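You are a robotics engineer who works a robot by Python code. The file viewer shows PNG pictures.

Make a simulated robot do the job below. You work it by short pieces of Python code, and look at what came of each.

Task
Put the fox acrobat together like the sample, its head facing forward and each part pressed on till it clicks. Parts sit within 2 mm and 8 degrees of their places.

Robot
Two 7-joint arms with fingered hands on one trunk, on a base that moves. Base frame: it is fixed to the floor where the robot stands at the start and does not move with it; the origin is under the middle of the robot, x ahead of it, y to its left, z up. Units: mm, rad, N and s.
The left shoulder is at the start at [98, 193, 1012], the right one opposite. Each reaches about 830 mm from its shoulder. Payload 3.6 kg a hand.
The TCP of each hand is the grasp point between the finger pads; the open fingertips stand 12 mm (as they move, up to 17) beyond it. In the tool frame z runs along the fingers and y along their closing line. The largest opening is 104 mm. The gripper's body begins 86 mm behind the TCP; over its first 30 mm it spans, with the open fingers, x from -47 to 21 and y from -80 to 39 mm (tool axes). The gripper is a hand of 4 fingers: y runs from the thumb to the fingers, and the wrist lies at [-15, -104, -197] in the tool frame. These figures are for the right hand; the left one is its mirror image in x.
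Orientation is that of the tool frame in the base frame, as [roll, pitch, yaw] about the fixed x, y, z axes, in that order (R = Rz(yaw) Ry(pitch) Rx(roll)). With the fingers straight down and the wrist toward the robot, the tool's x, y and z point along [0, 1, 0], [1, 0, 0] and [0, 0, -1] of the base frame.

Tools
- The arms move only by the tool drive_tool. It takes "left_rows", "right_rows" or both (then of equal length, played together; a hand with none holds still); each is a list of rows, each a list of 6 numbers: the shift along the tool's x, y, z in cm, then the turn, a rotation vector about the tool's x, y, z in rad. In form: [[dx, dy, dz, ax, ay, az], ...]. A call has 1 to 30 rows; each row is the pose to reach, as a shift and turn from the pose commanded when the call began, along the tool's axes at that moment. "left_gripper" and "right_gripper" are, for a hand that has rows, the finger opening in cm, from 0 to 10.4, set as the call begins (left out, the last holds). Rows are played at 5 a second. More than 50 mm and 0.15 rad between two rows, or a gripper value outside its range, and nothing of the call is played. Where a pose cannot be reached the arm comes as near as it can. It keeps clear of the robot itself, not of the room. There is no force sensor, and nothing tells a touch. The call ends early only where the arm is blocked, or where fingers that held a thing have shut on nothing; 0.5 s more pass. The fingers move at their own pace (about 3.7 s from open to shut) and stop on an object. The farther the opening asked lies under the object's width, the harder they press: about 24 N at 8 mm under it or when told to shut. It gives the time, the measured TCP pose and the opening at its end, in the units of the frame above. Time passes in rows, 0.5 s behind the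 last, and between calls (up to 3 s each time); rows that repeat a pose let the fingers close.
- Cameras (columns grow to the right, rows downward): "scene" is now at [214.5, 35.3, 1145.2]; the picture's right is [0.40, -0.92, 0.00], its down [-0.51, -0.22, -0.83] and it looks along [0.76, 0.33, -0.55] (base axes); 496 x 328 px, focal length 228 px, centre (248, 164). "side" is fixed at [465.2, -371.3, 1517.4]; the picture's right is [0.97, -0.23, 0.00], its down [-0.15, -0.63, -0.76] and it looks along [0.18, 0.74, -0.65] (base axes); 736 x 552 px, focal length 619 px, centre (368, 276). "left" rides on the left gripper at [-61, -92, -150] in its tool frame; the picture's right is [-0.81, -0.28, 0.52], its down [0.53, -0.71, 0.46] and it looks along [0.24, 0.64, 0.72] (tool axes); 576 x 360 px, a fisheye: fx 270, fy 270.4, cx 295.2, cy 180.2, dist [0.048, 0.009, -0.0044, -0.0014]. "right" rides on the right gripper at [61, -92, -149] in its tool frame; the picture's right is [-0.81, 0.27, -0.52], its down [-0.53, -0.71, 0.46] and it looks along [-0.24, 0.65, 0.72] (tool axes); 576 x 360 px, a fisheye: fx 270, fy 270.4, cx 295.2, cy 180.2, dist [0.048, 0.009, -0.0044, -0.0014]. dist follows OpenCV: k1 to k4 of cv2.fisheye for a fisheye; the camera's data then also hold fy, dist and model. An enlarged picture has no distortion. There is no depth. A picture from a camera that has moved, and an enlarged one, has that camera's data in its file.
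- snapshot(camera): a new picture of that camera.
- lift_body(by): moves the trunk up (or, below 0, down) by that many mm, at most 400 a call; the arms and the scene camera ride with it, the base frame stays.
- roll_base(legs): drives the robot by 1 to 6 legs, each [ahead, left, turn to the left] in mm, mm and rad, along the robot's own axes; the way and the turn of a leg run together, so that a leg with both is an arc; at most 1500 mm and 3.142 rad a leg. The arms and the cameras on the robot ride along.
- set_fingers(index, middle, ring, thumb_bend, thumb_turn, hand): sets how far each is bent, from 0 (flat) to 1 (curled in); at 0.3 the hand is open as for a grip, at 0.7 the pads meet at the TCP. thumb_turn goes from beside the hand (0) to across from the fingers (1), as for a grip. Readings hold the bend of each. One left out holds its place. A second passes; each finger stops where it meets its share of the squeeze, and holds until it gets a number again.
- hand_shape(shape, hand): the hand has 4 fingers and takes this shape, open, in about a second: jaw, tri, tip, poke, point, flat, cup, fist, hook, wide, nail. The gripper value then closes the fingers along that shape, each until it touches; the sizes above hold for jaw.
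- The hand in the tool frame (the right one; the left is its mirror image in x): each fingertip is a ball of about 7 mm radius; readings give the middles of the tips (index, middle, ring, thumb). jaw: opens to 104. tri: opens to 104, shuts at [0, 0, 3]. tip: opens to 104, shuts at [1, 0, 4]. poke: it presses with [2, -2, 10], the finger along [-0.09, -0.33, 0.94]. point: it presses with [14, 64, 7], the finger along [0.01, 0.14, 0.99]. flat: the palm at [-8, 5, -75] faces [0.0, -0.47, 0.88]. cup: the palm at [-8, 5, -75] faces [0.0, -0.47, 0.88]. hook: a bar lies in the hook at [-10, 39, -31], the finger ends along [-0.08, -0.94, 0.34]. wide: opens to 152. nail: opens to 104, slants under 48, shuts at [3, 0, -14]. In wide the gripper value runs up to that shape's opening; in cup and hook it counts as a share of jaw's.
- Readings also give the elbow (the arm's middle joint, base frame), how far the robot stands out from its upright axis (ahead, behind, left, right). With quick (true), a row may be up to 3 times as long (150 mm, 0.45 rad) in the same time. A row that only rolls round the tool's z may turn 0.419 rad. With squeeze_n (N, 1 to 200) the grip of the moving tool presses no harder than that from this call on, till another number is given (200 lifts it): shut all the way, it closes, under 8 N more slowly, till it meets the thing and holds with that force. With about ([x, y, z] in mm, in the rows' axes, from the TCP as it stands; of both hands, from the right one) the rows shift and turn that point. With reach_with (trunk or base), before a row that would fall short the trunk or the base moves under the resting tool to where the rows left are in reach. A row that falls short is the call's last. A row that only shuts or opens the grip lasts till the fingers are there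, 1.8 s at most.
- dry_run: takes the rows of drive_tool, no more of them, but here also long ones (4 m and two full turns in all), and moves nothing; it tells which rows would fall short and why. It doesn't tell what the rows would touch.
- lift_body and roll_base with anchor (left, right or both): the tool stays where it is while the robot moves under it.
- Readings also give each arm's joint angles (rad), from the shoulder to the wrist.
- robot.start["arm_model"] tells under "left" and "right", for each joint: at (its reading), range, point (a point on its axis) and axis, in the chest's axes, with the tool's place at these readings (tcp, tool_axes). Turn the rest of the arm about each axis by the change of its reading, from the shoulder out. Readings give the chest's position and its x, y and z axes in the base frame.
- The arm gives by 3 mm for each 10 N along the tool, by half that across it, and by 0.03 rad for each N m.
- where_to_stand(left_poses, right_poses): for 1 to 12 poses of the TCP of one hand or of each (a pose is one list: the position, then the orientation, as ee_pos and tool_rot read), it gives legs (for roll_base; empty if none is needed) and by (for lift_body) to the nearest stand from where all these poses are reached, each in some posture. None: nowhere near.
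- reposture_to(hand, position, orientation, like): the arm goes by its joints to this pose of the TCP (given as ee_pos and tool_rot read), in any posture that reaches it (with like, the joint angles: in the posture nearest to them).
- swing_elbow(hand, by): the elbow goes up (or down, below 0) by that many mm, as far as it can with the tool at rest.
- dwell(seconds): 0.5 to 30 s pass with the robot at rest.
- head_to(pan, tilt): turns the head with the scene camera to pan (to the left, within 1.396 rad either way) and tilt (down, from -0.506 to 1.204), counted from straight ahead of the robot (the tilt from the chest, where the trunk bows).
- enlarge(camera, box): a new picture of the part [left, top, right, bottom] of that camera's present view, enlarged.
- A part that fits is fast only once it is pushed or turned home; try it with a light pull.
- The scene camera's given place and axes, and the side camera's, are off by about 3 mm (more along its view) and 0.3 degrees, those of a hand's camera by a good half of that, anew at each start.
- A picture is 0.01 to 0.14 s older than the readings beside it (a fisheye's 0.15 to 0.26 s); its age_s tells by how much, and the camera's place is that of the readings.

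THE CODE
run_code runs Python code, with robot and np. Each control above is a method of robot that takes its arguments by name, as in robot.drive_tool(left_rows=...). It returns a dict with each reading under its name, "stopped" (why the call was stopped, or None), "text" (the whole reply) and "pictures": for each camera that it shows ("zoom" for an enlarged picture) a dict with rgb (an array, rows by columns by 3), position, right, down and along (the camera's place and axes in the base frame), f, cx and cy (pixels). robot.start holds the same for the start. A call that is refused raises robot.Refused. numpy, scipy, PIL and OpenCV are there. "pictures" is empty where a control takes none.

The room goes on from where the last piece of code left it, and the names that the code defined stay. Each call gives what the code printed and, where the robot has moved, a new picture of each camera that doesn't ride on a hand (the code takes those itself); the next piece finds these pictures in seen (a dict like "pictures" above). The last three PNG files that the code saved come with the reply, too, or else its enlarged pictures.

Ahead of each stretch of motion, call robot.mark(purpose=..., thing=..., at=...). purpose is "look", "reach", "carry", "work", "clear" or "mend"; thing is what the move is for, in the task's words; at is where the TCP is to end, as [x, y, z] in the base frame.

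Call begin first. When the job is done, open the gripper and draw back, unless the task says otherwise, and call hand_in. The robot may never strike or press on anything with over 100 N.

Request:
begin()

```text
The code runs in /workdir/runs/start0.
clock: 0.0
left_ee_pos: [543.2, 206.7, 1009.5]
left_tool_rot: [3.14, 0.001, 1.573]
left_opening: 103.7
left_shape: jaw
left_bend: [0.3, 0.3, 0.3, 0.3, 0.97]
left_fingertips: [[-6.4, 58.3, 2.8], [10.7, 59.0, 3.7], [27.6, 60.5, -0.1], [0.3, -58.2, 1.8]]
left_joint angles: [2.051, 0.744, -0.634, 1.913, 1.091, -2.011, 0.782]
left_elbow: [340.6, 391.4, 994.4]
right_ee_pos: [540.0, -272.5, 1044.6]
right_tool_rot: [-3.14, 0.0, 1.571]
right_opening: 103.2
right_shape: jaw
right_bend: [0.3, 0.3, 0.3, 0.3, 0.97]
right_fingertips: [[6.4, 58.2, 3.0], [-11.7, 59.1, 3.9], [-29.4, 58.7, 0.6], [0.0, -59.0, 1.5]]
right_joint angles: [2.169, 0.908, -0.677, 1.799, -1.923, 1.941, -2.506]
right_elbow: [305.1, -428.4, 1025.8]
trunk travel left (down, up): [-240.0, 297.0]
robot x, y, heading: [2.1, 0.1, -0.0]
stands out: [620.0, 293.0, 470.0, 506.0]
chest position: [82.9, -0.3, 1024.5]
chest axes: [[0.7955, 0.0, -0.6059], [0.0, 1.0, 0.0], [0.6059, 0.0, 0.7955]]
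head pan, tilt: [0.408, 0.588]
at 0 s; pictures: scene, side
```

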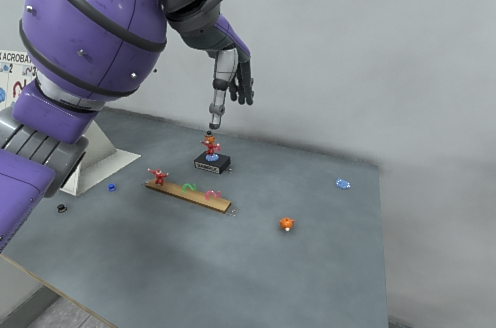

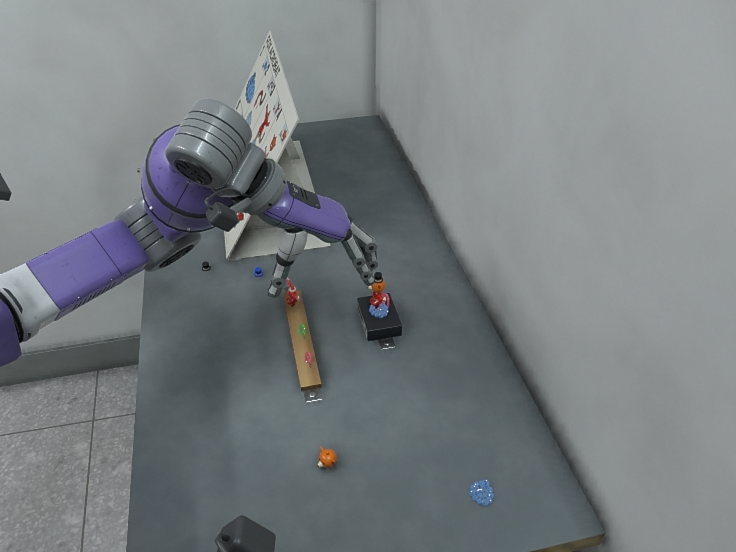

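```python
from PIL import Image
import cv2
print(robot.start.keys())
print(robot.start["arm_model"])
def save(p,name):
    Image.fromarray(np.asarray(p['rgb']).astype(np.uint8)).save(name)
def zoom(cam,box,name):
    r=robot.enlarge(camera=cam,box=box)
    p=r['pictures']['zoom']
    save(p,name)
    return p
z1=zoom('side',[345,260,425,355],'z1.png')
z2=zoom('scene',[180,120,245,180],'z2.png')
z3=zoom('side',[210,20,320,200],'z3.png')
print({k:(v if k!='rgb' else v.shape) for k,v in z1.items()})
```

```text
dict_keys(['stopped', 'text', 'clock', 'left_ee_pos', 'left_tool_rot', 'left_opening', 'left_shape', 'left_bend', 'left_fingertips', 'left_joint angles', 'left_elbow', 'right_ee_pos', 'right_tool_rot', 'right_opening', 'right_shape', 'right_bend', 'right_fingertips', 'right_joint angles', 'right_elbow', 'trunk travel left (down, up)', 'robot x, y, heading', 'stands out', 'chest position', 'chest axes', 'head pan, tilt', 'pictures', 'arm_model'])
{'left': {'at': [2.05076, 0.74299, -0.63338, 1.9134, 1.09048, -2.0101, 0.78191], 'range': [[-1.15192, 2.96706], [-0.40143, 2.56563], [-2.56563, 2.56563], [0.03491, 2.51327], [-2.86234, 2.86234], [-2.00713, 2.00713], [-3.00197, 3.00197]], 'point': [[20.0, 124.6, 0.0], [20.0, 192.6, 0.0], [81.1, 255.9, 31.8], [223.3, 391.0, 132.3], [219.4, 346.5, 218.1], [173.3, 221.6, 361.7], [226.2, 221.6, 346.8]], 'axis': [[0.0, -1.0, 0.0], [-0.4617, 0.0, 0.887], [-0.6533, -0.6765, -0.3401], [0.7569, -0.5936, -0.2732], [0.2355, 0.6378, -0.7333], [-0.1908, -0.7095, -0.6784], [-0.9627, 0.0, 0.2707]], 'slides': [False, False, False, False, False, False, False], 'tcp': [375.9, 206.6, 268.0], 'tool_axes': [[0.0, 1.0, 0.0001], [0.7956, -0.0001, 0.6059], [0.6059, 0.0, -0.7956]]}, 'right': {'at': [2.17014, 0.90809, -0.67736, 1.79909, -1.92335, 1.94098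, -2.50542], 'range': [[-1.15192, 2.96706], [-0.40143, 2.56563], [-2.56563, 2.56563], [0.03491, 2.51327], [-2.86234, 2.86234], [-2.00713, 2.00713], [-3.00197, 3.00197]], 'point': [[20.0, -124.6, 0.0], [20.0, -192.6, 0.0], [67.5, -266.4, 32.5], [177.6, -427.3, 135.2], [178.4, -396.1, 226.7], [149.8, -287.6, 387.2], [202.8, -287.6, 372.3]], 'axis': [[0.0, -1.0, 0.0], [0.5642, 0.0, -0.8257], [0.508, -0.7883, 0.3471], [-0.8608, -0.4795, 0.1709], [-0.1458, 0.5539, 0.8197], [-0.1605, 0.8043, -0.5721], [0.9629, 0.0, -0.27]], 'slides': [False, False, False, False, False, False, False], 'tcp': [352.5, -272.6, 293.7], 'tool_axes': [[-0.0001, 1.0, -0.0001], [0.7951, 0.0001, 0.6065], [0.6065, 0.0, -0.7951]]}}
{'position': array([ 465.2, -371.3, 1517.4]), 'right': array([ 0.972, -0.235,  0.   ]), 'down': array([-0.1535, -0.6349, -0.7572]), 'along': array([ 0.178 ,  0.736 , -0.6532]), 'f': 3597.2, 'cx': 269.2, 'cy': 93.0, 'age_s': 0.11, 'rgb': (552, 736, 3)}
at 0 s; pictures: z1.png, z2.png, z3.png
```

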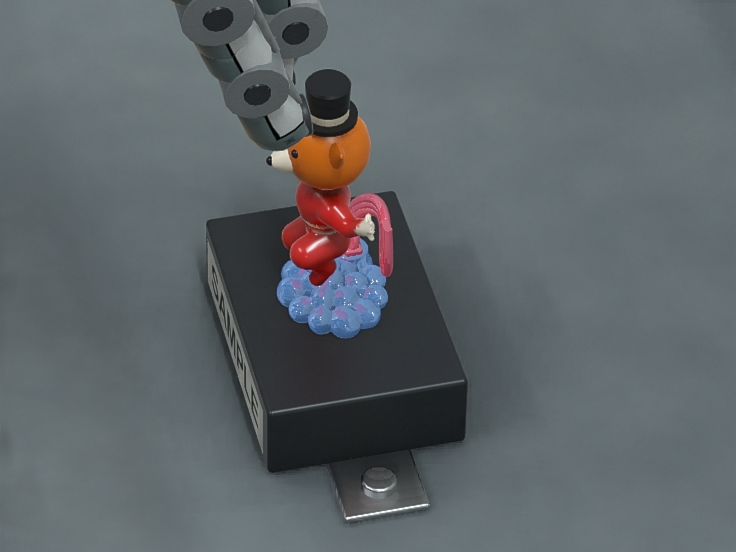

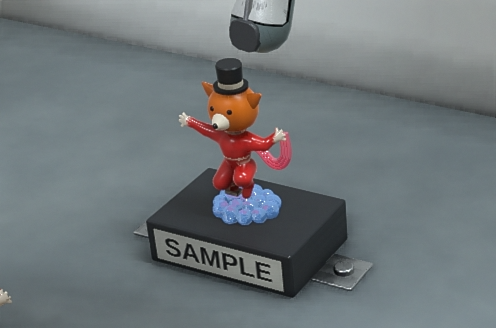

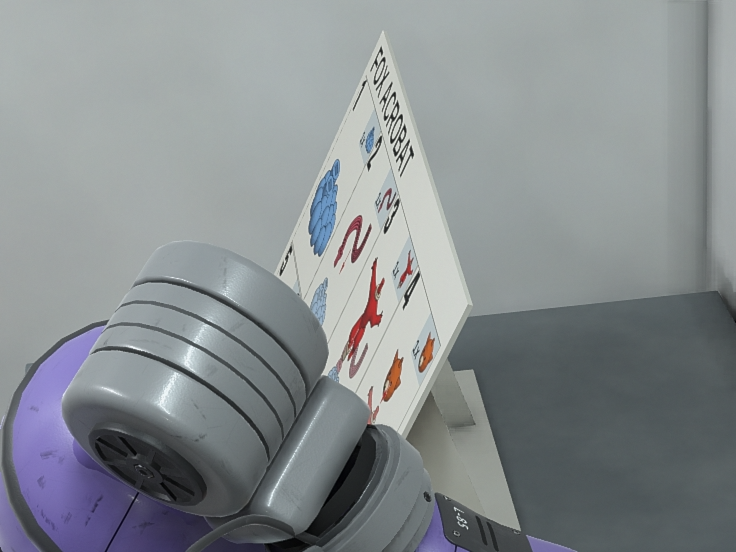

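```python
z1=zoom('side',[265,270,355,380],'z1.png')
z2=zoom('scene',[140,155,240,220],'z2.png')
z3=zoom('scene',[0,40,100,150],'z3.png')
```

```text
at 0 s; pictures: z1.png, z2.png, z3.png
```

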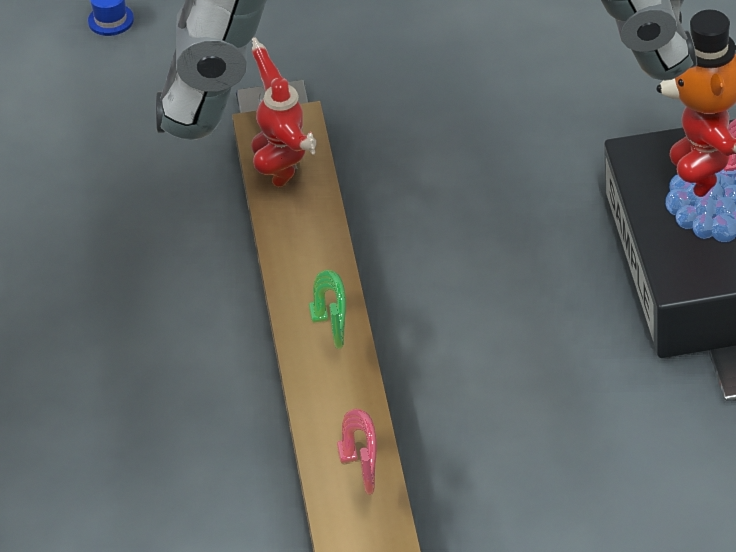

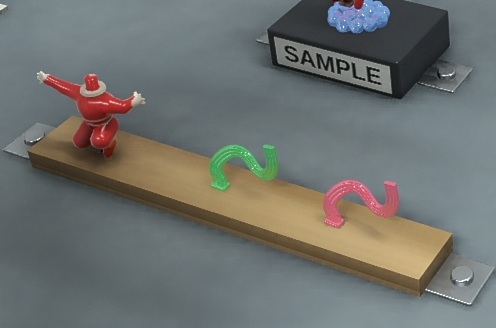

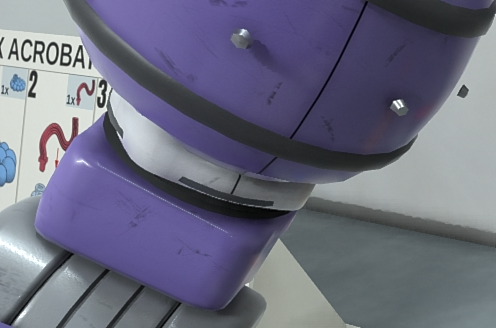

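```python
def snap(cam,name):
    r=robot.snapshot(camera=cam)
    p=r['pictures'][cam]
    save(p,name)
    return p
pl=snap('left','l.png'); pr=snap('right','r.png')
print({k:(v if k!='rgb' else v.shape) for k,v in pl.items()})
print({k:(v if k!='rgb' else v.shape) for k,v in pr.items()})
```

```text
{'position': array([ 451.8,  145.8, 1160.2]), 'right': array([-0.2754, -0.8101, -0.5176]), 'down': array([-0.7121,  0.5336, -0.4562]), 'along': array([ 0.6458,  0.2429, -0.7238]), 'f': 270.0, 'cx': 295.2, 'cy': 180.2, 'fy': 270.4, 'dist': array([ 0.048 ,  0.009 , -0.0044, -0.0014]), 'model': 'fisheye', 'age_s': 0.25, 'rgb': (360, 576, 3)}
{'position': array([ 448.4, -210.5, 1192.9]), 'right': array([ 0.2752, -0.8099,  0.518 ]), 'down': array([-0.7134, -0.5332, -0.4548]), 'along': array([ 0.6445, -0.2444, -0.7245]), 'f': 270.0, 'cx': 295.2, 'cy': 180.2, 'fy': 270.4, 'dist': array([ 0.048 ,  0.009 , -0.0044, -0.0014]), 'model': 'fisheye', 'age_s': 0.189, 'rgb': (360, 576, 3)}
at 0 s; pictures: l.png, r.png
```

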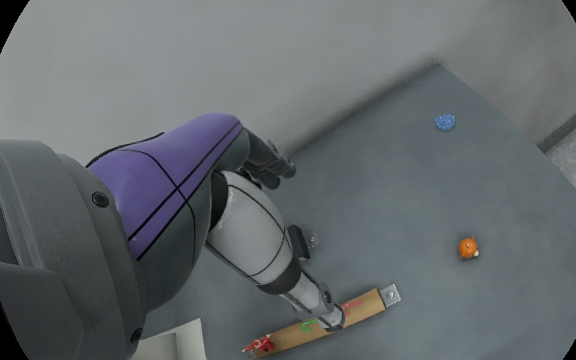

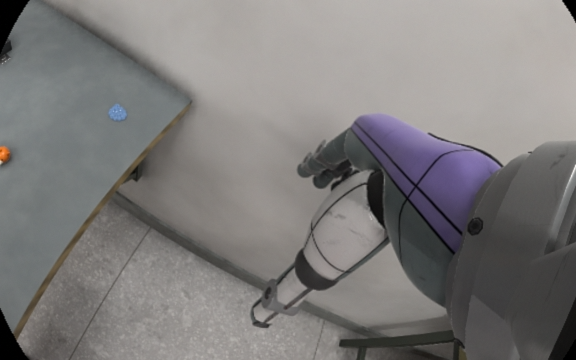

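```python
def zc(cam,u,v,name,k=6):
    W,H={'side':(736,552),'scene':(496,328),'left':(576,360),'right':(576,360)}[cam]
    w,h=W/k/2,H/k/2
    u=min(max(u,w),W-w); v=min(max(v,h),H-h)
    return zoom(cam,[u-w,v-h,u+w,v+h],name)
def ray(p,u,v):
    if p.get('model')=='fisheye':
        K=np.array([[p['f'],0,p['cx']],[0,p['fy'],p['cy']],[0,0,1]])
        x,y=cv2.fisheye.undistortPoints(np.array([[[u,v]]],float),K,np.array(p['dist']))[0,0]
    else:
        x=(u-p['cx'])/p['f']; y=(v-p['cy'])/p.get('fy',p['f'])
    d=np.array(p['along'])+x*np.array(p['right'])+y*np.array(p['down'])
    return np.array(p['position'],float),d/np.linalg.norm(d)
def proj(p,X):
    d=np.array(X,float)-np.array(p['position'])
    c=np.array([d@p['right'],d@p['down'],d@p['along']])
    if p.get('model')=='fisheye':
        K=np.array([[p['f'],0,p['cx']],[0,p['fy'],p['cy']],[0,0,1]])
        return cv2.fisheye.distortPoints(np.array([[[c[0]/c[2],c[1]/c[2]]]]),K,np.array(p['dist']))[0,0]
    return np.array([p['cx']+p['f']*c[0]/c[2],p['cy']+p.get('fy',p['f'])*c[1]/c[2]])
def tri(*obs):
    A=np.zeros((3,3));b=np.zeros(3);rs=[]
    for p,u,v in obs:
        o,d=ray(p,u,v);M=np.eye(3)-np.outer(d,d);A+=M;b+=M@o;rs.append((o,M))
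    X=np.linalg.solve(A,b)
    return X.round(1),[round(float(np.linalg.norm(M@(X-o))),1) for o,M in rs]
def onz(p,u,v,z):
    o,d=ray(p,u,v);return (o+d*(z-o[2])/d[2]).round(1)
S0=robot.start['pictures']['scene'];D0=robot.start['pictures']['side']
print('cloud',tri((S0,343,183.5),(D0,482,492),(pl,445,122),(pr,117,112)))
print('head',tri((S0,287,224),(D0,327,457),(pl,468,247)))
print('body',tri((S0,158.5,171),(D0,290,288)))
print('hat blk',tri((S0,61,208),(D0,205,266)))
print('hat blu',tri((S0,111,187),(D0,258,271)))
print('sample hat',tri((S0,209,131),(D0,378,275)))
cz1=zc('side',482,492,'z1.png',12);cz2=zc('scene',343,183.5,'z2.png',12);cz3=zc('left',445,122,'z3.png',12)
```

```text
cloud (array([700.7,  -2.3, 802.5]), [1.6, 2.0, 1.2, 3.1])
head (array([520.3,  87.1, 807. ]), [1.4, 1.3, 0.6])
body (array([517.9, 385.5, 847.5]), [0.8, 0.8])
hat blk (array([379.8, 540.6, 796.2]), [1.7, 1.7])
hat blu (array([472.3, 502.6, 796.8]), [1.3, 1.3])
sample hat (array([649.7, 327.7, 898.5]), [2.0, 2.0])
at 0 s; pictures: z1.png, z2.png, z3.png
```

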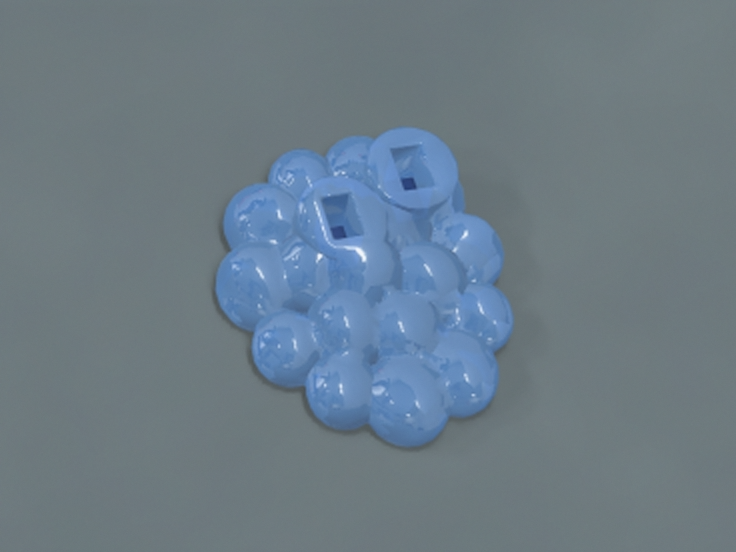

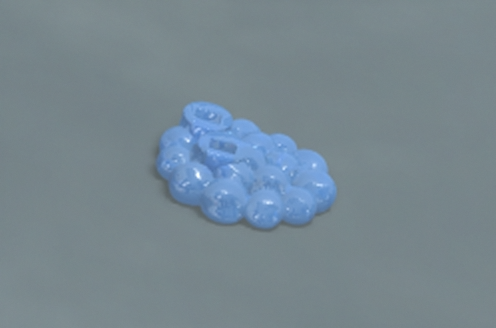

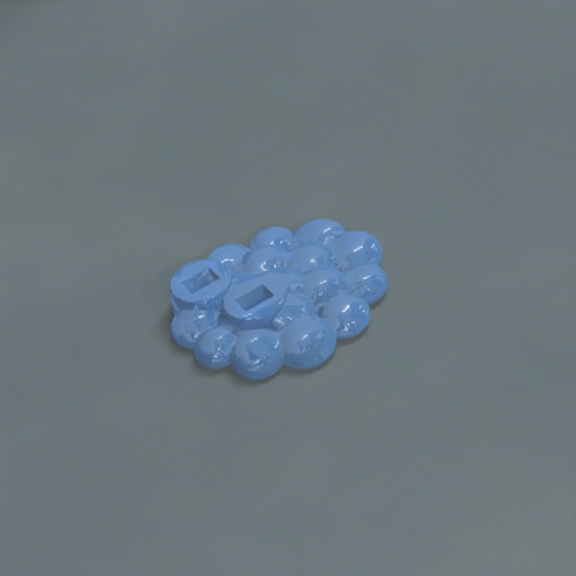

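```python
hz1=zc('side',327,457,'z1.png',12);hz2=zc('scene',287,224,'z2.png',12);hz3=zc('left',468,247,'z3.png',12)
```

```text
at 0 s; pictures: z1.png, z2.png, z3.png
```

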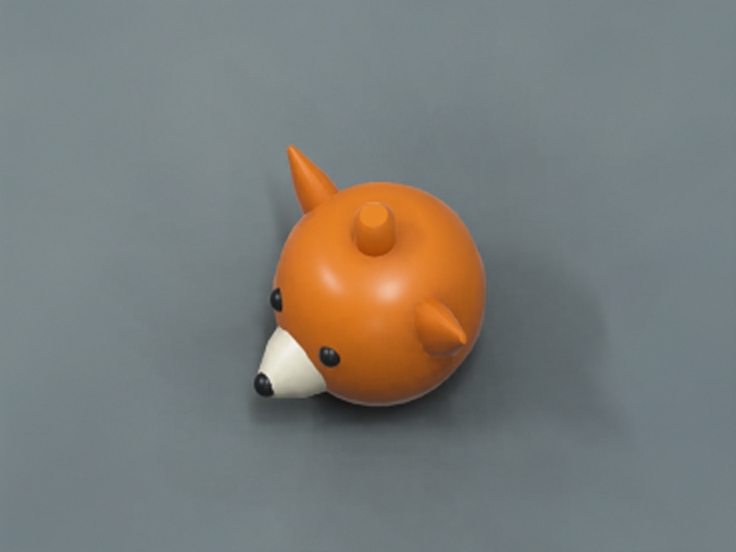

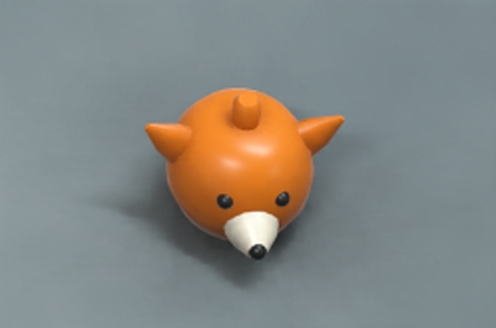

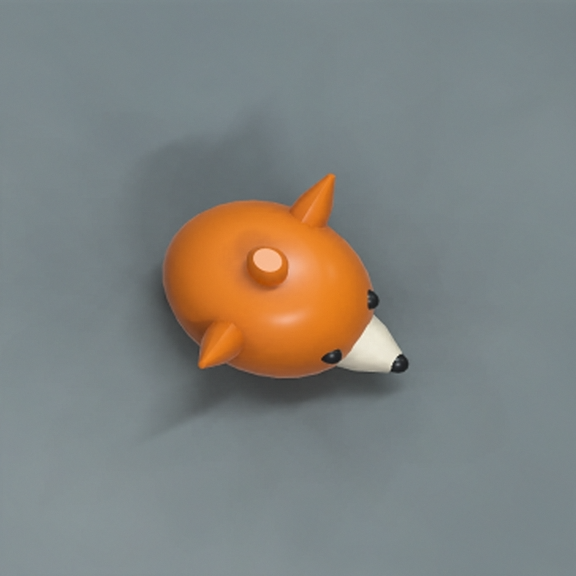

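```python
sz1=zc('side',309,359,'z1.png',12);sz2=zc('scene',213,194,'z2.png',12);sz3=zc('left',353,305,'z3.png',8)
```

```text
at 0 s; pictures: z1.png, z2.png, z3.png
```

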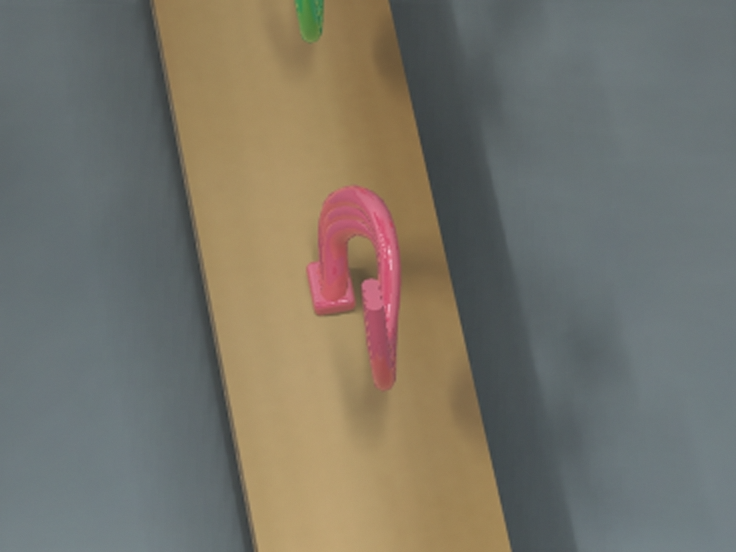

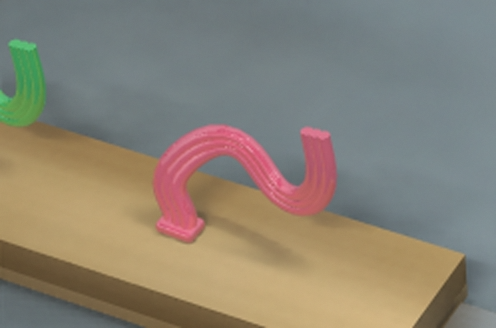

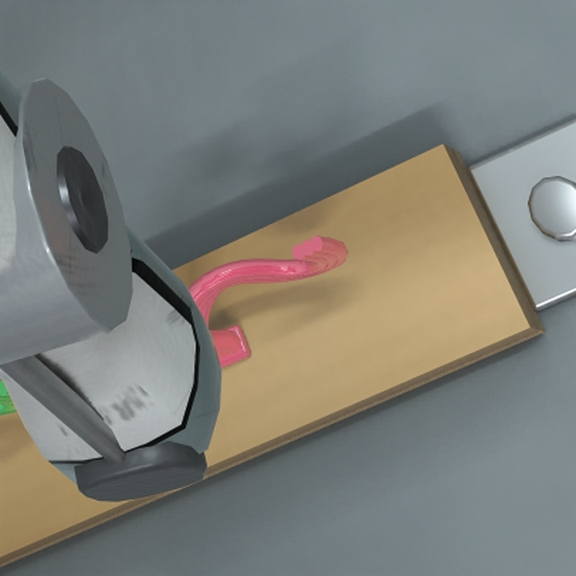

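```python
bz1=zc('side',291,294,'z1.png',12);bz2=zc('scene',158,177,'z2.png',12);bz3=zc('left',260,343,'z3.png',10)
```

```text
at 0 s; pictures: z1.png, z2.png, z3.png
```

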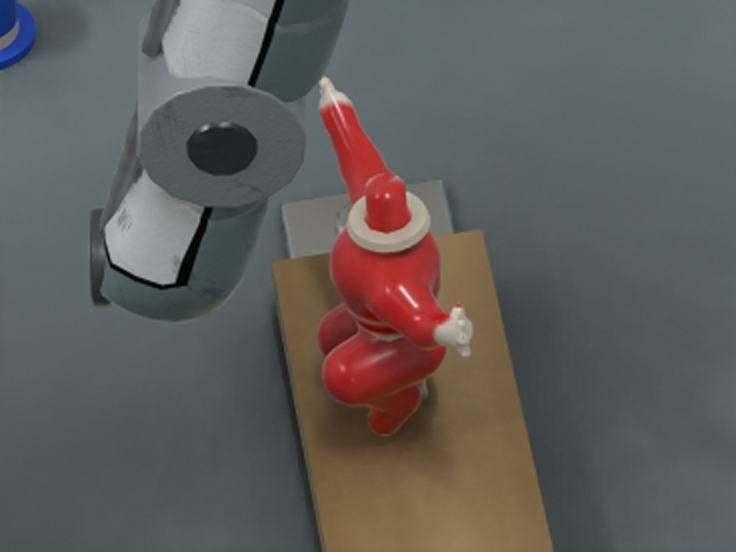

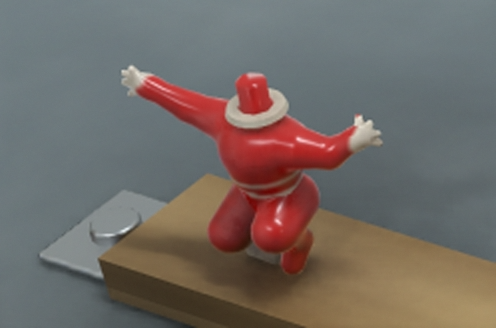

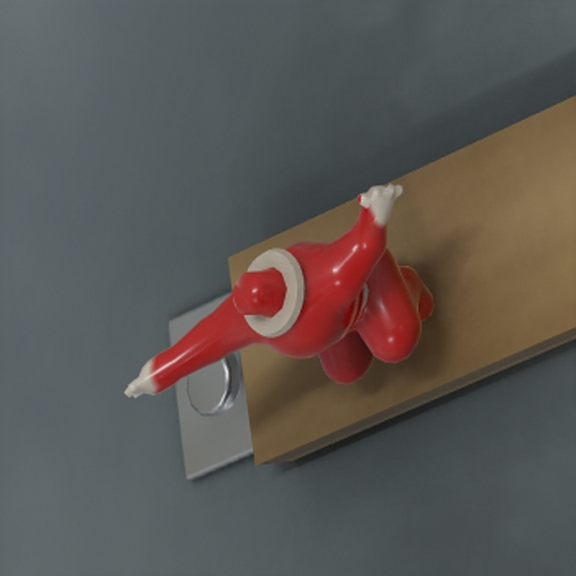

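```python
mz1=zc('side',379,296,'z1.png',10);mz2=zc('scene',211,146,'z2.png',9);mz3=zc('right',20,40,'z3.png',6)
```

```text
at 0 s; pictures: z1.png, z2.png, z3.png
```

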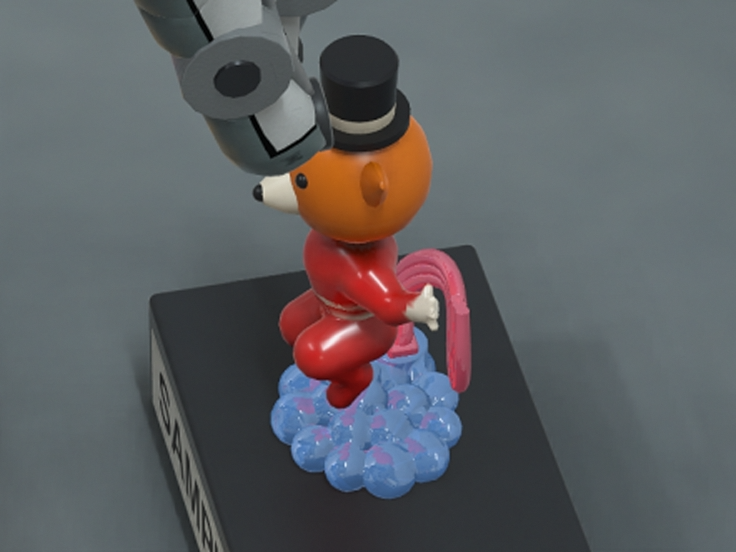

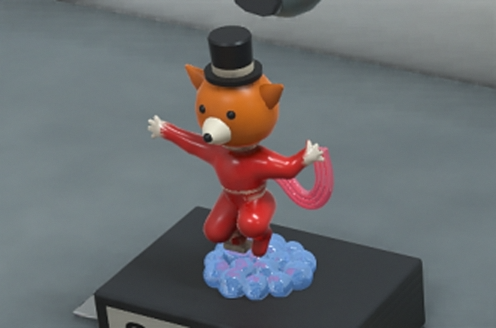

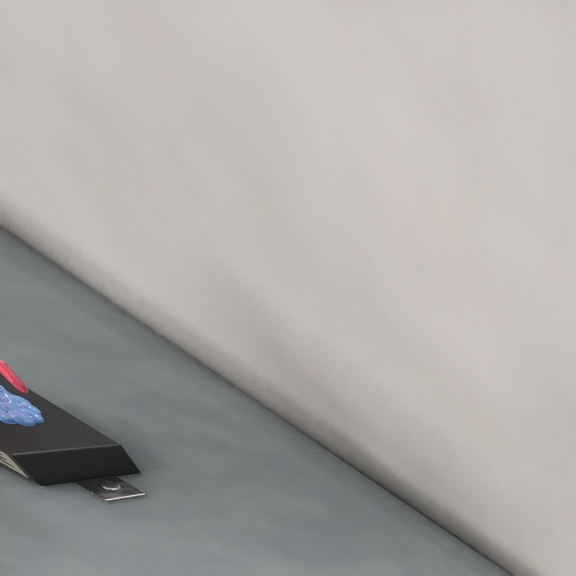

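```python
tz1=zc('side',205,266,'z1.png',14);tz2=zc('scene',61,208,'z2.png',14);iz=zoom('side',[220,25,305,165],'z3.png')
```

```text
at 0 s; pictures: z1.png, z2.png, z3.png
```

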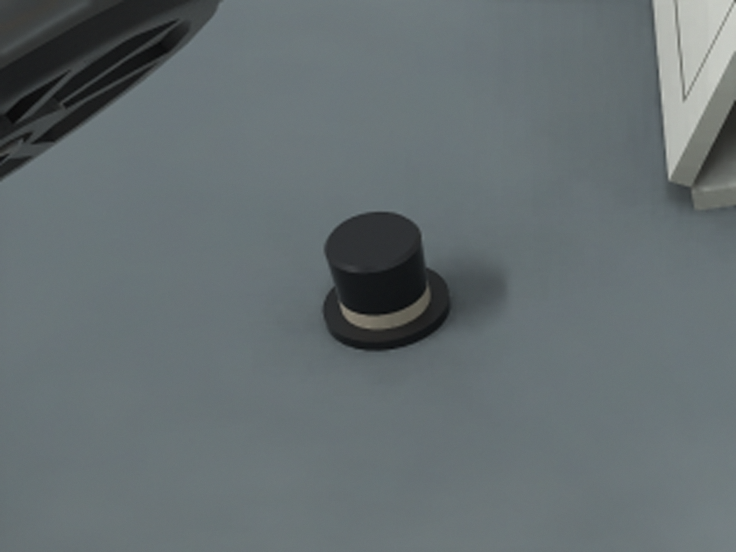

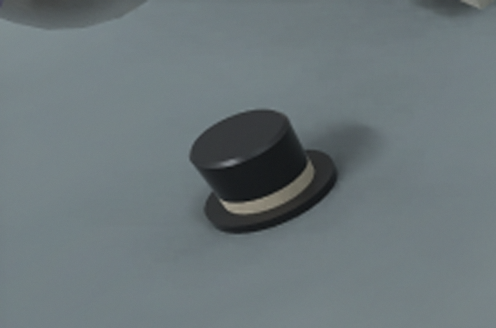

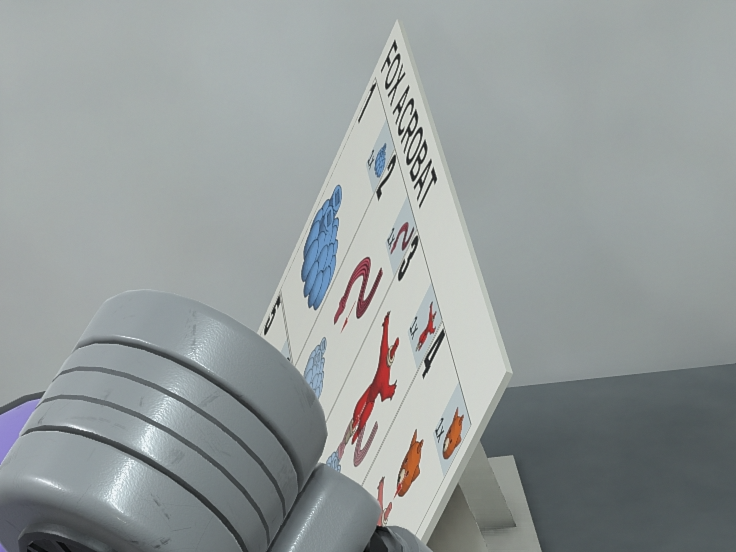

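```python
P={}
P['nose']=[(hz1,263,384),(hz2,257,252),(hz3,400,363)]
P['earR']=[(hz1,291,147),(hz2,147,126),(hz3,201,367)]
P['earL']=[(hz1,465,342),(hz2,343,118),(hz3,333,175)]
P['hpeg']=[(hz1,373,214),(hz2,246,99),(hz3,266,260)]
P['eyeL']=[(hz1,330,356),(hz2,282,199),(hz3,372,299)]
P['sockS']=[(cz1,410.5,167.7),(cz2,207,116),(cz3,200.5,278.3)]
P['sockB']=[(cz1,341.7,216.3),(cz2,222,147),(cz3,253.2,296.5)]
P['swtip']=[(sz1,373,294),(sz2,316,133),(sz3,308,247)]
P['hattop']=[(tz1,373,241),(tz2,240,139)]
P['rackFL']=[(bz1,273,262),(bz2,101,258),(bz3,255,464)]
P['rackBL']=[(bz1,483,231),(bz2,209,175),(bz3,229,257)]
P['neck']=[(bz1,385,184),(bz2,251,77),(bz3,248,294)]
P['shat']=[(mz1,359,61),(mz2,229,36)]
P['snose']=[(mz1,259,192),(mz2,208,137)]
for k,v in P.items(): print(k,tri(*v))
az1=zc('side',312,390,'z1.png',12);az2=zc('scene',231,209,'z2.png',12);az3=zc('left',388,297,'z3.png',10)
```

```text
nose (array([506.5,  80.6, 802.4]), [1.3, 0.4, 1.5])
earR (array([514.1, 102. , 813.7]), [1.2, 0.7, 1.7])
earL (array([528. ,  73.4, 813.9]), [1.1, 0.5, 1.5])
hpeg (array([521. ,  88. , 819.1]), [1.1, 0.5, 1.4])
eyeL (array([513.8,  79. , 807.6]), [1.3, 0.4, 1.5])
sockS (array([709.4,   5.2, 805.1]), [0.4, 0.3, 0.5])
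sockB (array([700.3,   1.6, 804.8]), [0.5, 0.1, 0.5])
swtip (array([523.3, 236. , 834. ]), [0.8, 0.7, 1.3])
hattop (array([381.2, 543. , 799.6]), [1.4, 1.4])
rackFL (array([507.9, 429.8, 800.8]), [1.7, 0.8, 1.9])
rackBL (array([538.4, 429.8, 800.3]), [1.6, 0.8, 1.6])
neck (array([521.8, 390.8, 846.6]), [1.7, 0.8, 1.6])
shat (array([650.5, 329.6, 896.5]), [1.0, 1.0])
snose (array([634.7, 329.4, 872.8]), [0.9, 0.9])
at 0 s; pictures: z1.png, z2.png, z3.png
```

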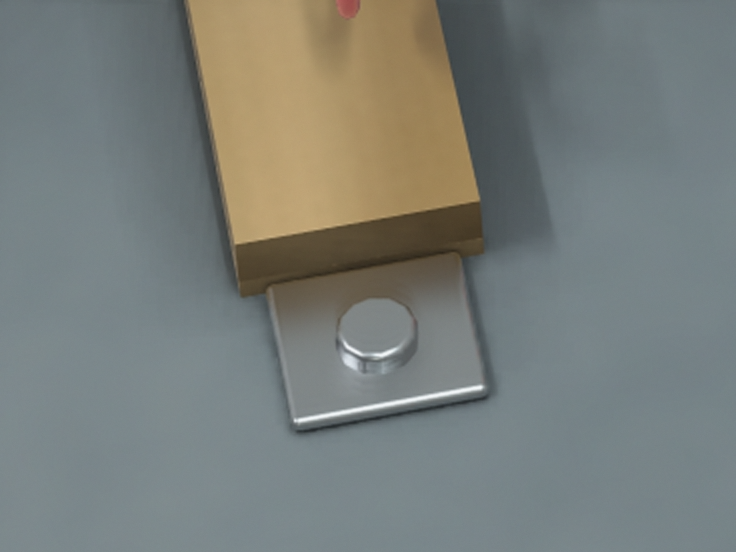

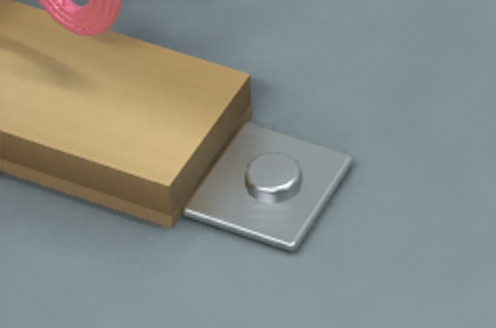

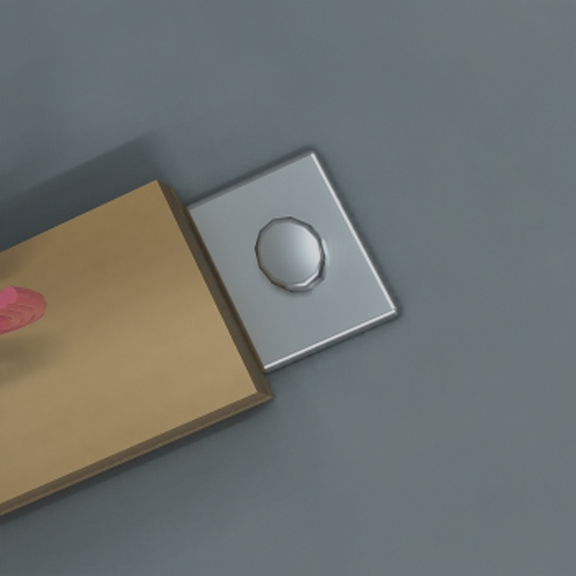

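```python
rz1=zc('right',117,112,'z1.png',16);rz2=zoom('right',[0,140,26,166],'z2.png');rz3=zoom('right',[0,40,26,66],'z3.png')
```

```text
at 0 s; pictures: z1.png, z2.png, z3.png
```

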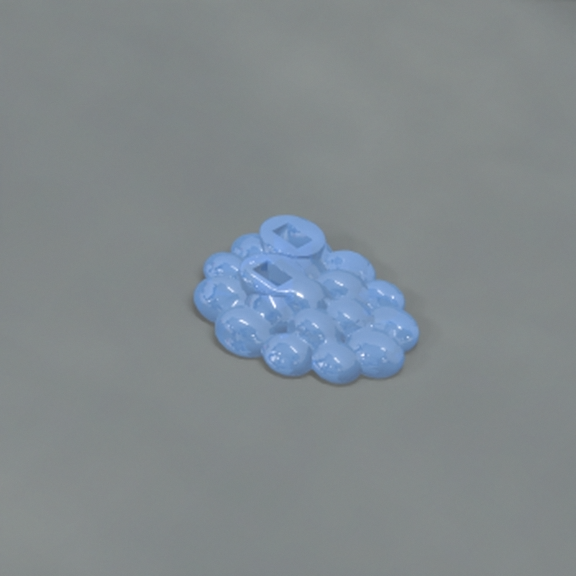

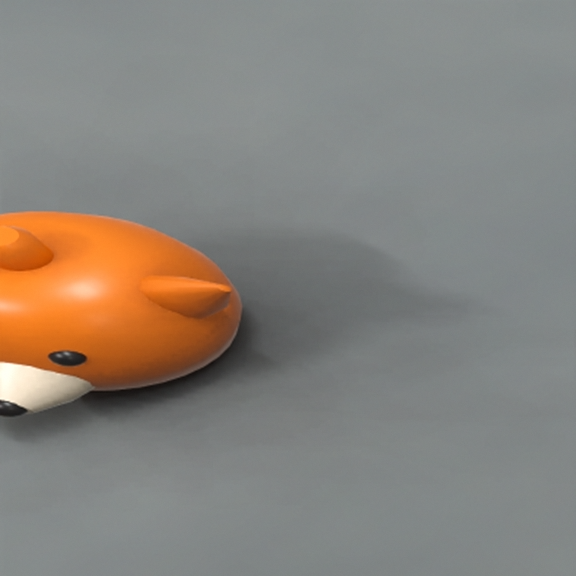

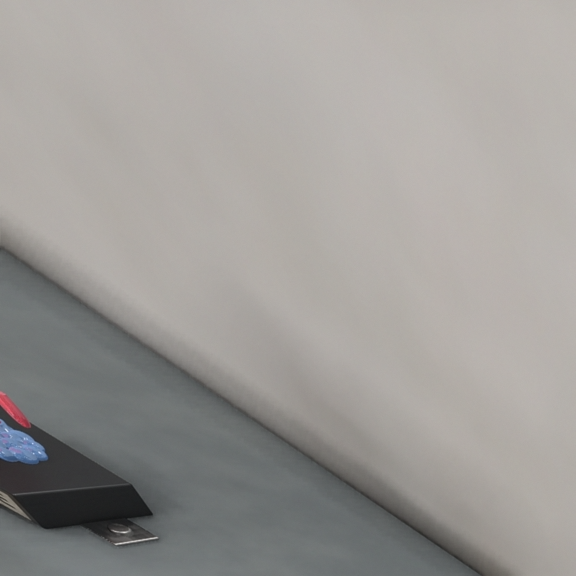

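```python
pz1=zc('side',386,340,'z1.png',12);pz2=zc('scene',226,167,'z2.png',14);pz3=zc('left',308,240,'z3.png',10)
```

```text
at 0 s; pictures: z1.png, z2.png, z3.png
```

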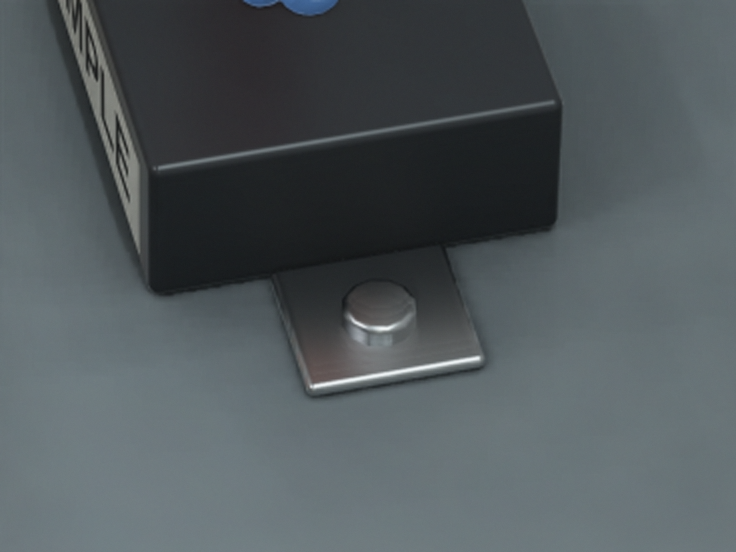

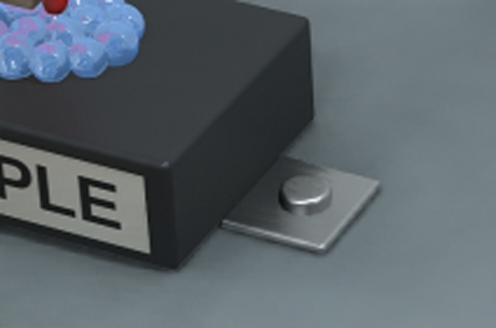

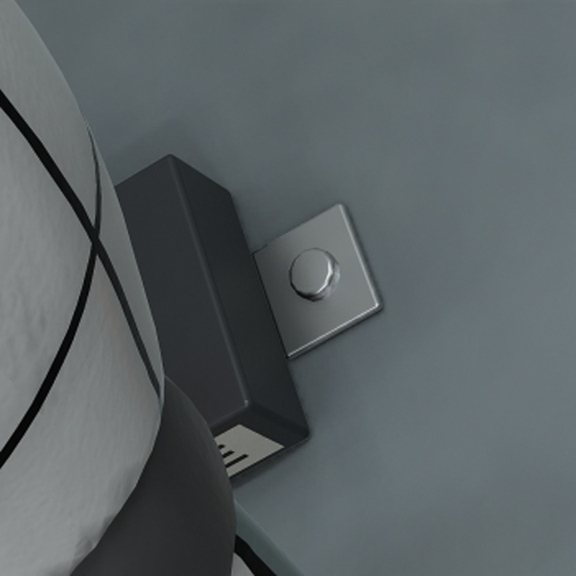

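```python
from scipy.spatial.transform import Rotation as Rot
from scipy.optimize import least_squares
def RT(rpy): return Rot.from_euler('xyz',rpy).as_matrix()
def tag(p,cam,r):
    p['cam']=cam
    if cam in('left','right'):
        p['Rm']=RT(r[cam+'_tool_rot']); p['tcp']=np.array(r[cam+'_ee_pos'])
    else: p['Rm']=np.array([p['right'],p['down'],p['along']]).T
    return p
st=robot.start; last=st
for p in [D0,cz1,hz1,sz1,bz1,mz1,tz1,az1,pz1,iz]: tag(p,'side',st)
for p in [S0,cz2,hz2,sz2,bz2,mz2,tz2,az2,pz2]: tag(p,'scene',st)
for p in [pl,cz3,hz3,sz3,bz3,az3,pz3]: tag(p,'left',st)
for p in [pr,mz3,rz1,rz2,rz3]: tag(p,'right',st)
P['rackFR']=[(az1,235,245),(az2,170,186),(az3,254,392)]
P['rackBR']=[(az1,479,201),(az2,250,75),(az3,157,180)]
P['screw1']=[(az1,377,327),(az2,273,171),(az3,289,251)]
P['screw2']=[(pz1,379,305),(pz2,305,189),(pz3,311,271),(rz3,119,527)]
P['blkFR']=[(pz1,156,168),(pz2,166,165),(pz3,247,403)]
P['sockS']+=[(rz1,293,236)];P['sockB']+=[(rz1,272,273)]
P['earL']+=[(rz2,231,291)];P['eyeL']+=[(rz2,68,358)]
CAL={c:np.zeros(6) for c in['side','scene','left','right']}
def cor(p,cal=None):
    cal=CAL if cal is None else cal
    e=cal[p['cam']];Rm=p['Rm']
    dR=Rot.from_rotvec(Rm@e[3:]).as_matrix()
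    q=dict(p);q['position']=np.array(p['position'])+Rm@e[:3]
    for k in('right','down','along'): q[k]=dR@np.array(p[k])
    return q
KN=[] # known points: (pic,u,v,X,sigma)
def bundle():
    names=list(P);cams=list(CAL)
    X0=np.concatenate([np.zeros(24)]+[tri(*P[n])[0] for n in names])
    sig={'side':[2,2,4,.0035,.0035,.0035],'scene':[2,2,4,.0035,.0035,.0035],'left':[1.2,1.2,1.5,.002,.002,.002],'right':[1.2,1.2,1.5,.002,.002,.002]}
    def f(x):
        cal={c:x[6*i:6*i+6] for i,c in enumerate(cams)}
        Xs={n:x[24+3*i:27+3*i] for i,n in enumerate(names)}
        res=[cal[c]/np.array(sig[c]) for c in cams]
        for n in names:
            for p,u,v in P[n]:
                o,d=ray(cor(p,cal),u,v);w=Xs[n]-o
                res.append((w-d*(w@d))/0.25)
        for p,u,v,X,s in KN:
            o,d=ray(cor(p,cal),u,v);w=X-o
            res.append((w-d*(w@d))/s)
        z=lambda n:Xs[n][2]
        res.append(np.array([z('rackFL')-z('rackFR'),z('rackBL')-z('rackBR'),z('rackFL')-z('rackBL'),z('screw1')-z('screw2'),z('earL')-z('earR')])/0.15)
        return np.concatenate(res)
    s=least_squares(f,X0,x_scale='jac')
    for i,c in enumerate(cams): CAL[c]=s.x[6*i:6*i+6];print(c,CAL[c].round(4))
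    print('cost',s.cost)
def T(*obs): return tri(*[(cor(p),u,v) for p,u,v in obs])
def Z(p,u,v,z): return onz(cor(p),u,v,z)
np.set_printoptions(suppress=True,linewidth=160)
bundle()
for k,v in P.items(): print(k,T(*v))
```

```text
side [-1.8047  0.1338 -0.0485  0.0033 -0.0007  0.0006]
scene [-1.2032 -0.2392  2.4268  0.0036  0.0015  0.0037]
left [-0.4038  1.5576  1.4592  0.0005  0.0006 -0.0023]
right [-0.206  -0.9606 -1.5821  0.0013 -0.0017 -0.0009]
cost 15.067841686033717
nose (array([505.7,  81.9, 806.4]), [0.1, 0.1, 0.1])
earR (array([513.1, 103. , 817.8]), [0.1, 0.2, 0.3])
earL (array([527.1,  74.8, 817.5]), [0.0, 0.2, 0.2, 0.2])
hpeg (array([520. ,  89.1, 823. ]), [0.1, 0.0, 0.0])
eyeL (array([513. ,  80.3, 811.4]), [0.1, 0.1, 0.1, 0.1])
sockS (array([707.4,   7.1, 807.9]), [0.0, 0.1, 0.1, 0.1])
sockB (array([698.2,   3.7, 807.8]), [0.1, 0.1, 0.1, 0.2])
swtip (array([521.8, 234.5, 839.7]), [0.1, 0.1, 0.1])
hattop (array([380.6, 533.4, 810.4]), [0.0, 0.0])
rackFL (array([506.1, 423.9, 809.1]), [0.1, 0.1, 0.2])
rackBL (array([536.1, 423.9, 808.5]), [0.0, 0.0, 0.0])
neck (array([519.9, 385.9, 853.6]), [0.2, 0.3, 0.3])
shat (array([647.7, 327.6, 901.5]), [0.1, 0.1])
snose (array([631.8, 327.3, 878.1]), [0.0, 0.0])
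rackFR (array([504. , 214. , 808.8]), [0.2, 0.3, 0.3])
rackBR (array([533.8, 213.5, 809. ]), [0.0, 0.0, 0.0])
screw1 (array([518.9, 201.7, 803.6]), [0.1, 0.1, 0.2])
screw2 (array([649.7, 275.3, 803.8]), [0.0, 0.1, 0.0, 0.2])
blkFR (array([622.8, 288.7, 822.5]), [0.1, 0.1, 0.0])
at 0 s; pictures: none, as the robot has not moved
```

```python
def zoom(cam,box,name=None):
    r=robot.enlarge(camera=cam,box=[float(b) for b in box])
    p=tag(r['pictures']['zoom'],cam,r if 'left_tool_rot' in r else last)
    if name: save(p,name)
    return p
def snap(cam,name=None):
    r=robot.snapshot(camera=cam)
    p=tag(r['pictures'][cam],cam,r if 'left_tool_rot' in r else last)
    if name: save(p,name)
    return p
def look(cam,X,name=None,size=50):
    s=snap(cam);u,v=proj(cor(s),X)
    W,H={'side':(736,552),'scene':(496,328),'left':(576,360),'right':(576,360)}[cam]
    h=size/2*s['f']/np.linalg.norm(np.array(X)-s['position'])
    if cam in('side','scene'):
        h=size/2*s['f']/((np.array(X)-s['position'])@s['along']);w=h*W/H
    else: w=h
    if not(0<u<W and 0<v<H): print(cam,'out of view',u,v);return None
    u=min(max(u,w),W-w); v=min(max(v,h),H-h)
    return zoom(cam,[u-w,v-h,u+w,v+h],name)
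sw1=look('side',[521,250,822],'z1.png',40);sw2=look('scene',[521,250,822],'z2.png',40);sw3=look('left',[521,250,822],'z3.png',50)
print(robot.snapshot(camera='left').keys())
```

```text
dict_keys(['stopped', 'text', 'taken', 'pictures'])
at 0 s; pictures: z1.png, z2.png, z3.png
```

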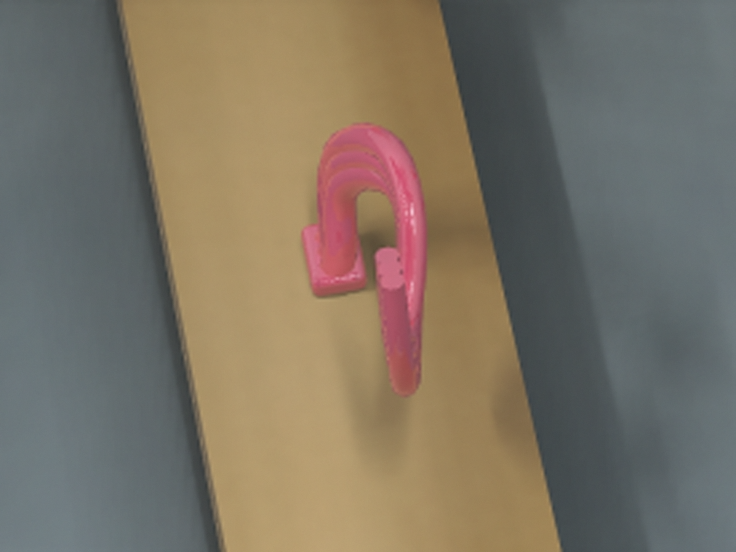

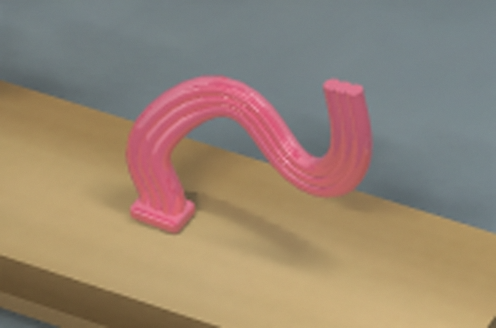

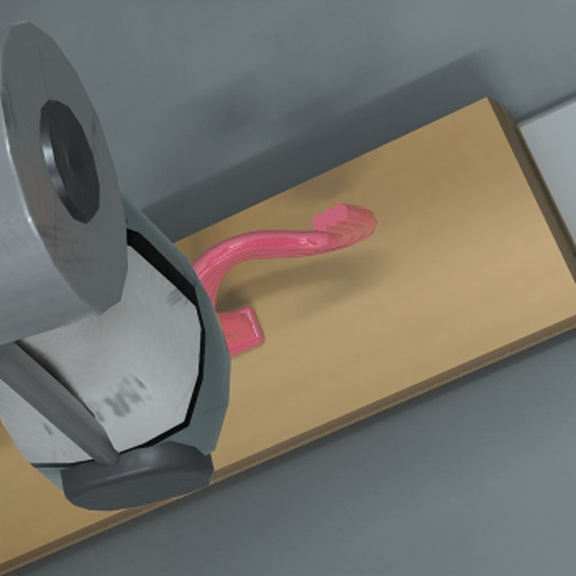

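```python
print(robot.snapshot(camera='left')['taken'])
print('collar FR top',T((sw1,313,287),(sw2,177,225),(sw3,259,339)))
print('collar BR top',T((sw1,364,279),(sw2,194,205),(sw3,250,309)))
print('collar FL top',T((sw1,303,230),(sw2,131,209)))
sd=np.array([(341,268),(338,230),(337,195),(345,165),(368,152),(395,165),(410,200),(414,250),(414,300),(410,350),(405,380)],float)
sc=[(163,205),(152,180),(149,155),(160,125),(185,103),(215,96),(243,105),(268,130),(290,158),(315,176)]
t=np.linspace(0,len(sd)-1,400);sdd=np.c_[np.interp(t,range(len(sd)),sd[:,0]),np.interp(t,range(len(sd)),sd[:,1])]
c1,c2=cor(sw1),cor(sw2)
for u,v in sc:
    o2,d2=ray(c2,u,v)
    e=[]
    for a,b in sdd:
        o1,d1=ray(c1,a,b);n=np.cross(d1,d2);e.append((o2-o1)@n/np.linalg.norm(n))
    e=np.array(e);idx=list(np.where(e[1:]*e[:-1]<0)[0]) or [np.argmin(abs(e))]
    print((u,v),[(tuple(sdd[i].round()),T((sw1,*sdd[i]),(sw2,u,v))) for i in idx])
# sockets
for nm,a,b,c in [('S',[(389,149),(421,144),(433,186),(399,192)],[(190,291),(182,277),(211,266),(219,279)],[(272,229),(289,222),(315,240),(296,249)]),
               ('B',[(320,197),(353,193),(364,235),(330,240)],[(242,310),(233,296),(265,283),(273,297)],[(250,267),(269,260),(294,277),(276,287)])]:
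    for i in range(4): print(nm,T((cz1,*a[i]),(cz3,*b[i]),(rz1,*c[i])),Z(cz1,*a[i],807.8))
ck1=look('side',[703,5,808],'z1.png',20);ck3=look('left',[703,5,808],'z2.png',24);ck2=look('scene',[703,5,808],'z3.png',24)
```

```text
collar FR top (array([517. , 259.9, 810.9]), [0.3, 0.2, 0.3])
collar BR top (array([521.5, 259.9, 810.7]), [0.1, 0.1, 0.1])
collar FL top (array([516.9, 266.8, 811.3]), [0.1, 0.1])
(163, 205) [((np.float64(340.0), np.float64(252.0)), (array([519.9, 263.7, 810.7]), [0.0, 0.0])), ((np.float64(414.0), np.float64(252.0)), (array([527.5, 269.4, 802.4]), [0.0, 0.0]))]
(152, 180) [((np.float64(338.0), np.float64(213.0)), (array([520.2, 265.2, 814.4]), [0.0, 0.0])), ((np.float64(411.0), np.float64(213.0)), (array([527.7, 270.8, 806.4]), [0.0, 0.0]))]
(149, 155) [((np.float64(340.0), np.float64(182.0)), (array([520.8, 265.6, 818.3]), [0.0, 0.0])), ((np.float64(402.0), np.float64(181.0)), (array([527. , 270.3, 811.6]), [0.0, 0.0]))]
(160, 125) [((np.float64(360.0), np.float64(156.0)), (array([522.8, 264.6, 822.3]), [0.0, 0.0])), ((np.float64(377.0), np.float64(156.0)), (array([524.5, 265.9, 820.5]), [0.0, 0.0]))]
(185, 103) [((np.float64(367.0), np.float64(153.0)), (array([523. , 260.3, 827.4]), [0.0, 0.0])), ((np.float64(368.0), np.float64(152.0)), (array([523.2, 260.4, 827.2]), [0.0, 0.0]))]
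(215, 96) [((np.float64(344.0), np.float64(170.0)), (array([520.1, 253.3, 833.2]), [0.0, 0.0])), ((np.float64(397.0), np.float64(170.0)), (array([525.4, 257.1, 827.8]), [0.0, 0.0]))]
(243, 105) [((np.float64(337.0), np.float64(204.0)), (array([518.7, 248.2, 834.5]), [0.0, 0.0])), ((np.float64(410.0), np.float64(203.0)), (array([525.9, 253.2, 827.2]), [0.0, 0.0]))]
(268, 130) [((np.float64(340.0), np.float64(254.0)), (array([518.2, 244.4, 832. ]), [0.0, 0.0])), ((np.float64(414.0), np.float64(253.0)), (array([525.5, 249.4, 824.5]), [0.1, 0.1]))]
(290, 158) [((np.float64(414.0), np.float64(305.0)), (array([524.6, 245.9, 821.5]), [0.1, 0.1]))]
(315, 176) [((np.float64(410.0), np.float64(347.0)), (array([523.5, 241.5, 820.7]), [0.0, 0.0]))]
S (array([706. ,   9.9, 808.1]), [0.2, 0.2, 0.1]) [706.    9.8 807.8]
S (array([709.2,   9.2, 808.5]), [0.1, 0.2, 0.2]) [709.5   9.5 807.8]
S (array([708.8,   4.4, 808. ]), [0.1, 0.2, 0.1]) [708.9   4.6 807.8]
S (array([705.3,   5. , 807.6]), [0.1, 0.1, 0.1]) [705.2   4.8 807.8]
B (array([696.9,   6.5, 807.7]), [0.2, 0.2, 0.3]) [696.9   6.2 807.8]
B (array([700.3,   5.9, 807.9]), [0.1, 0.2, 0.3]) [700.4   5.8 807.8]
B (array([699.5,   0.9, 808.1]), [0.2, 0.3, 0.1]) [699.7   1.  807.8]
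B (array([696.2,   1.5, 807.5]), [0.1, 0.0, 0.1]) [696.1   1.3 807.8]
at 0 s; pictures: z1.png, z2.png, z3.png
```

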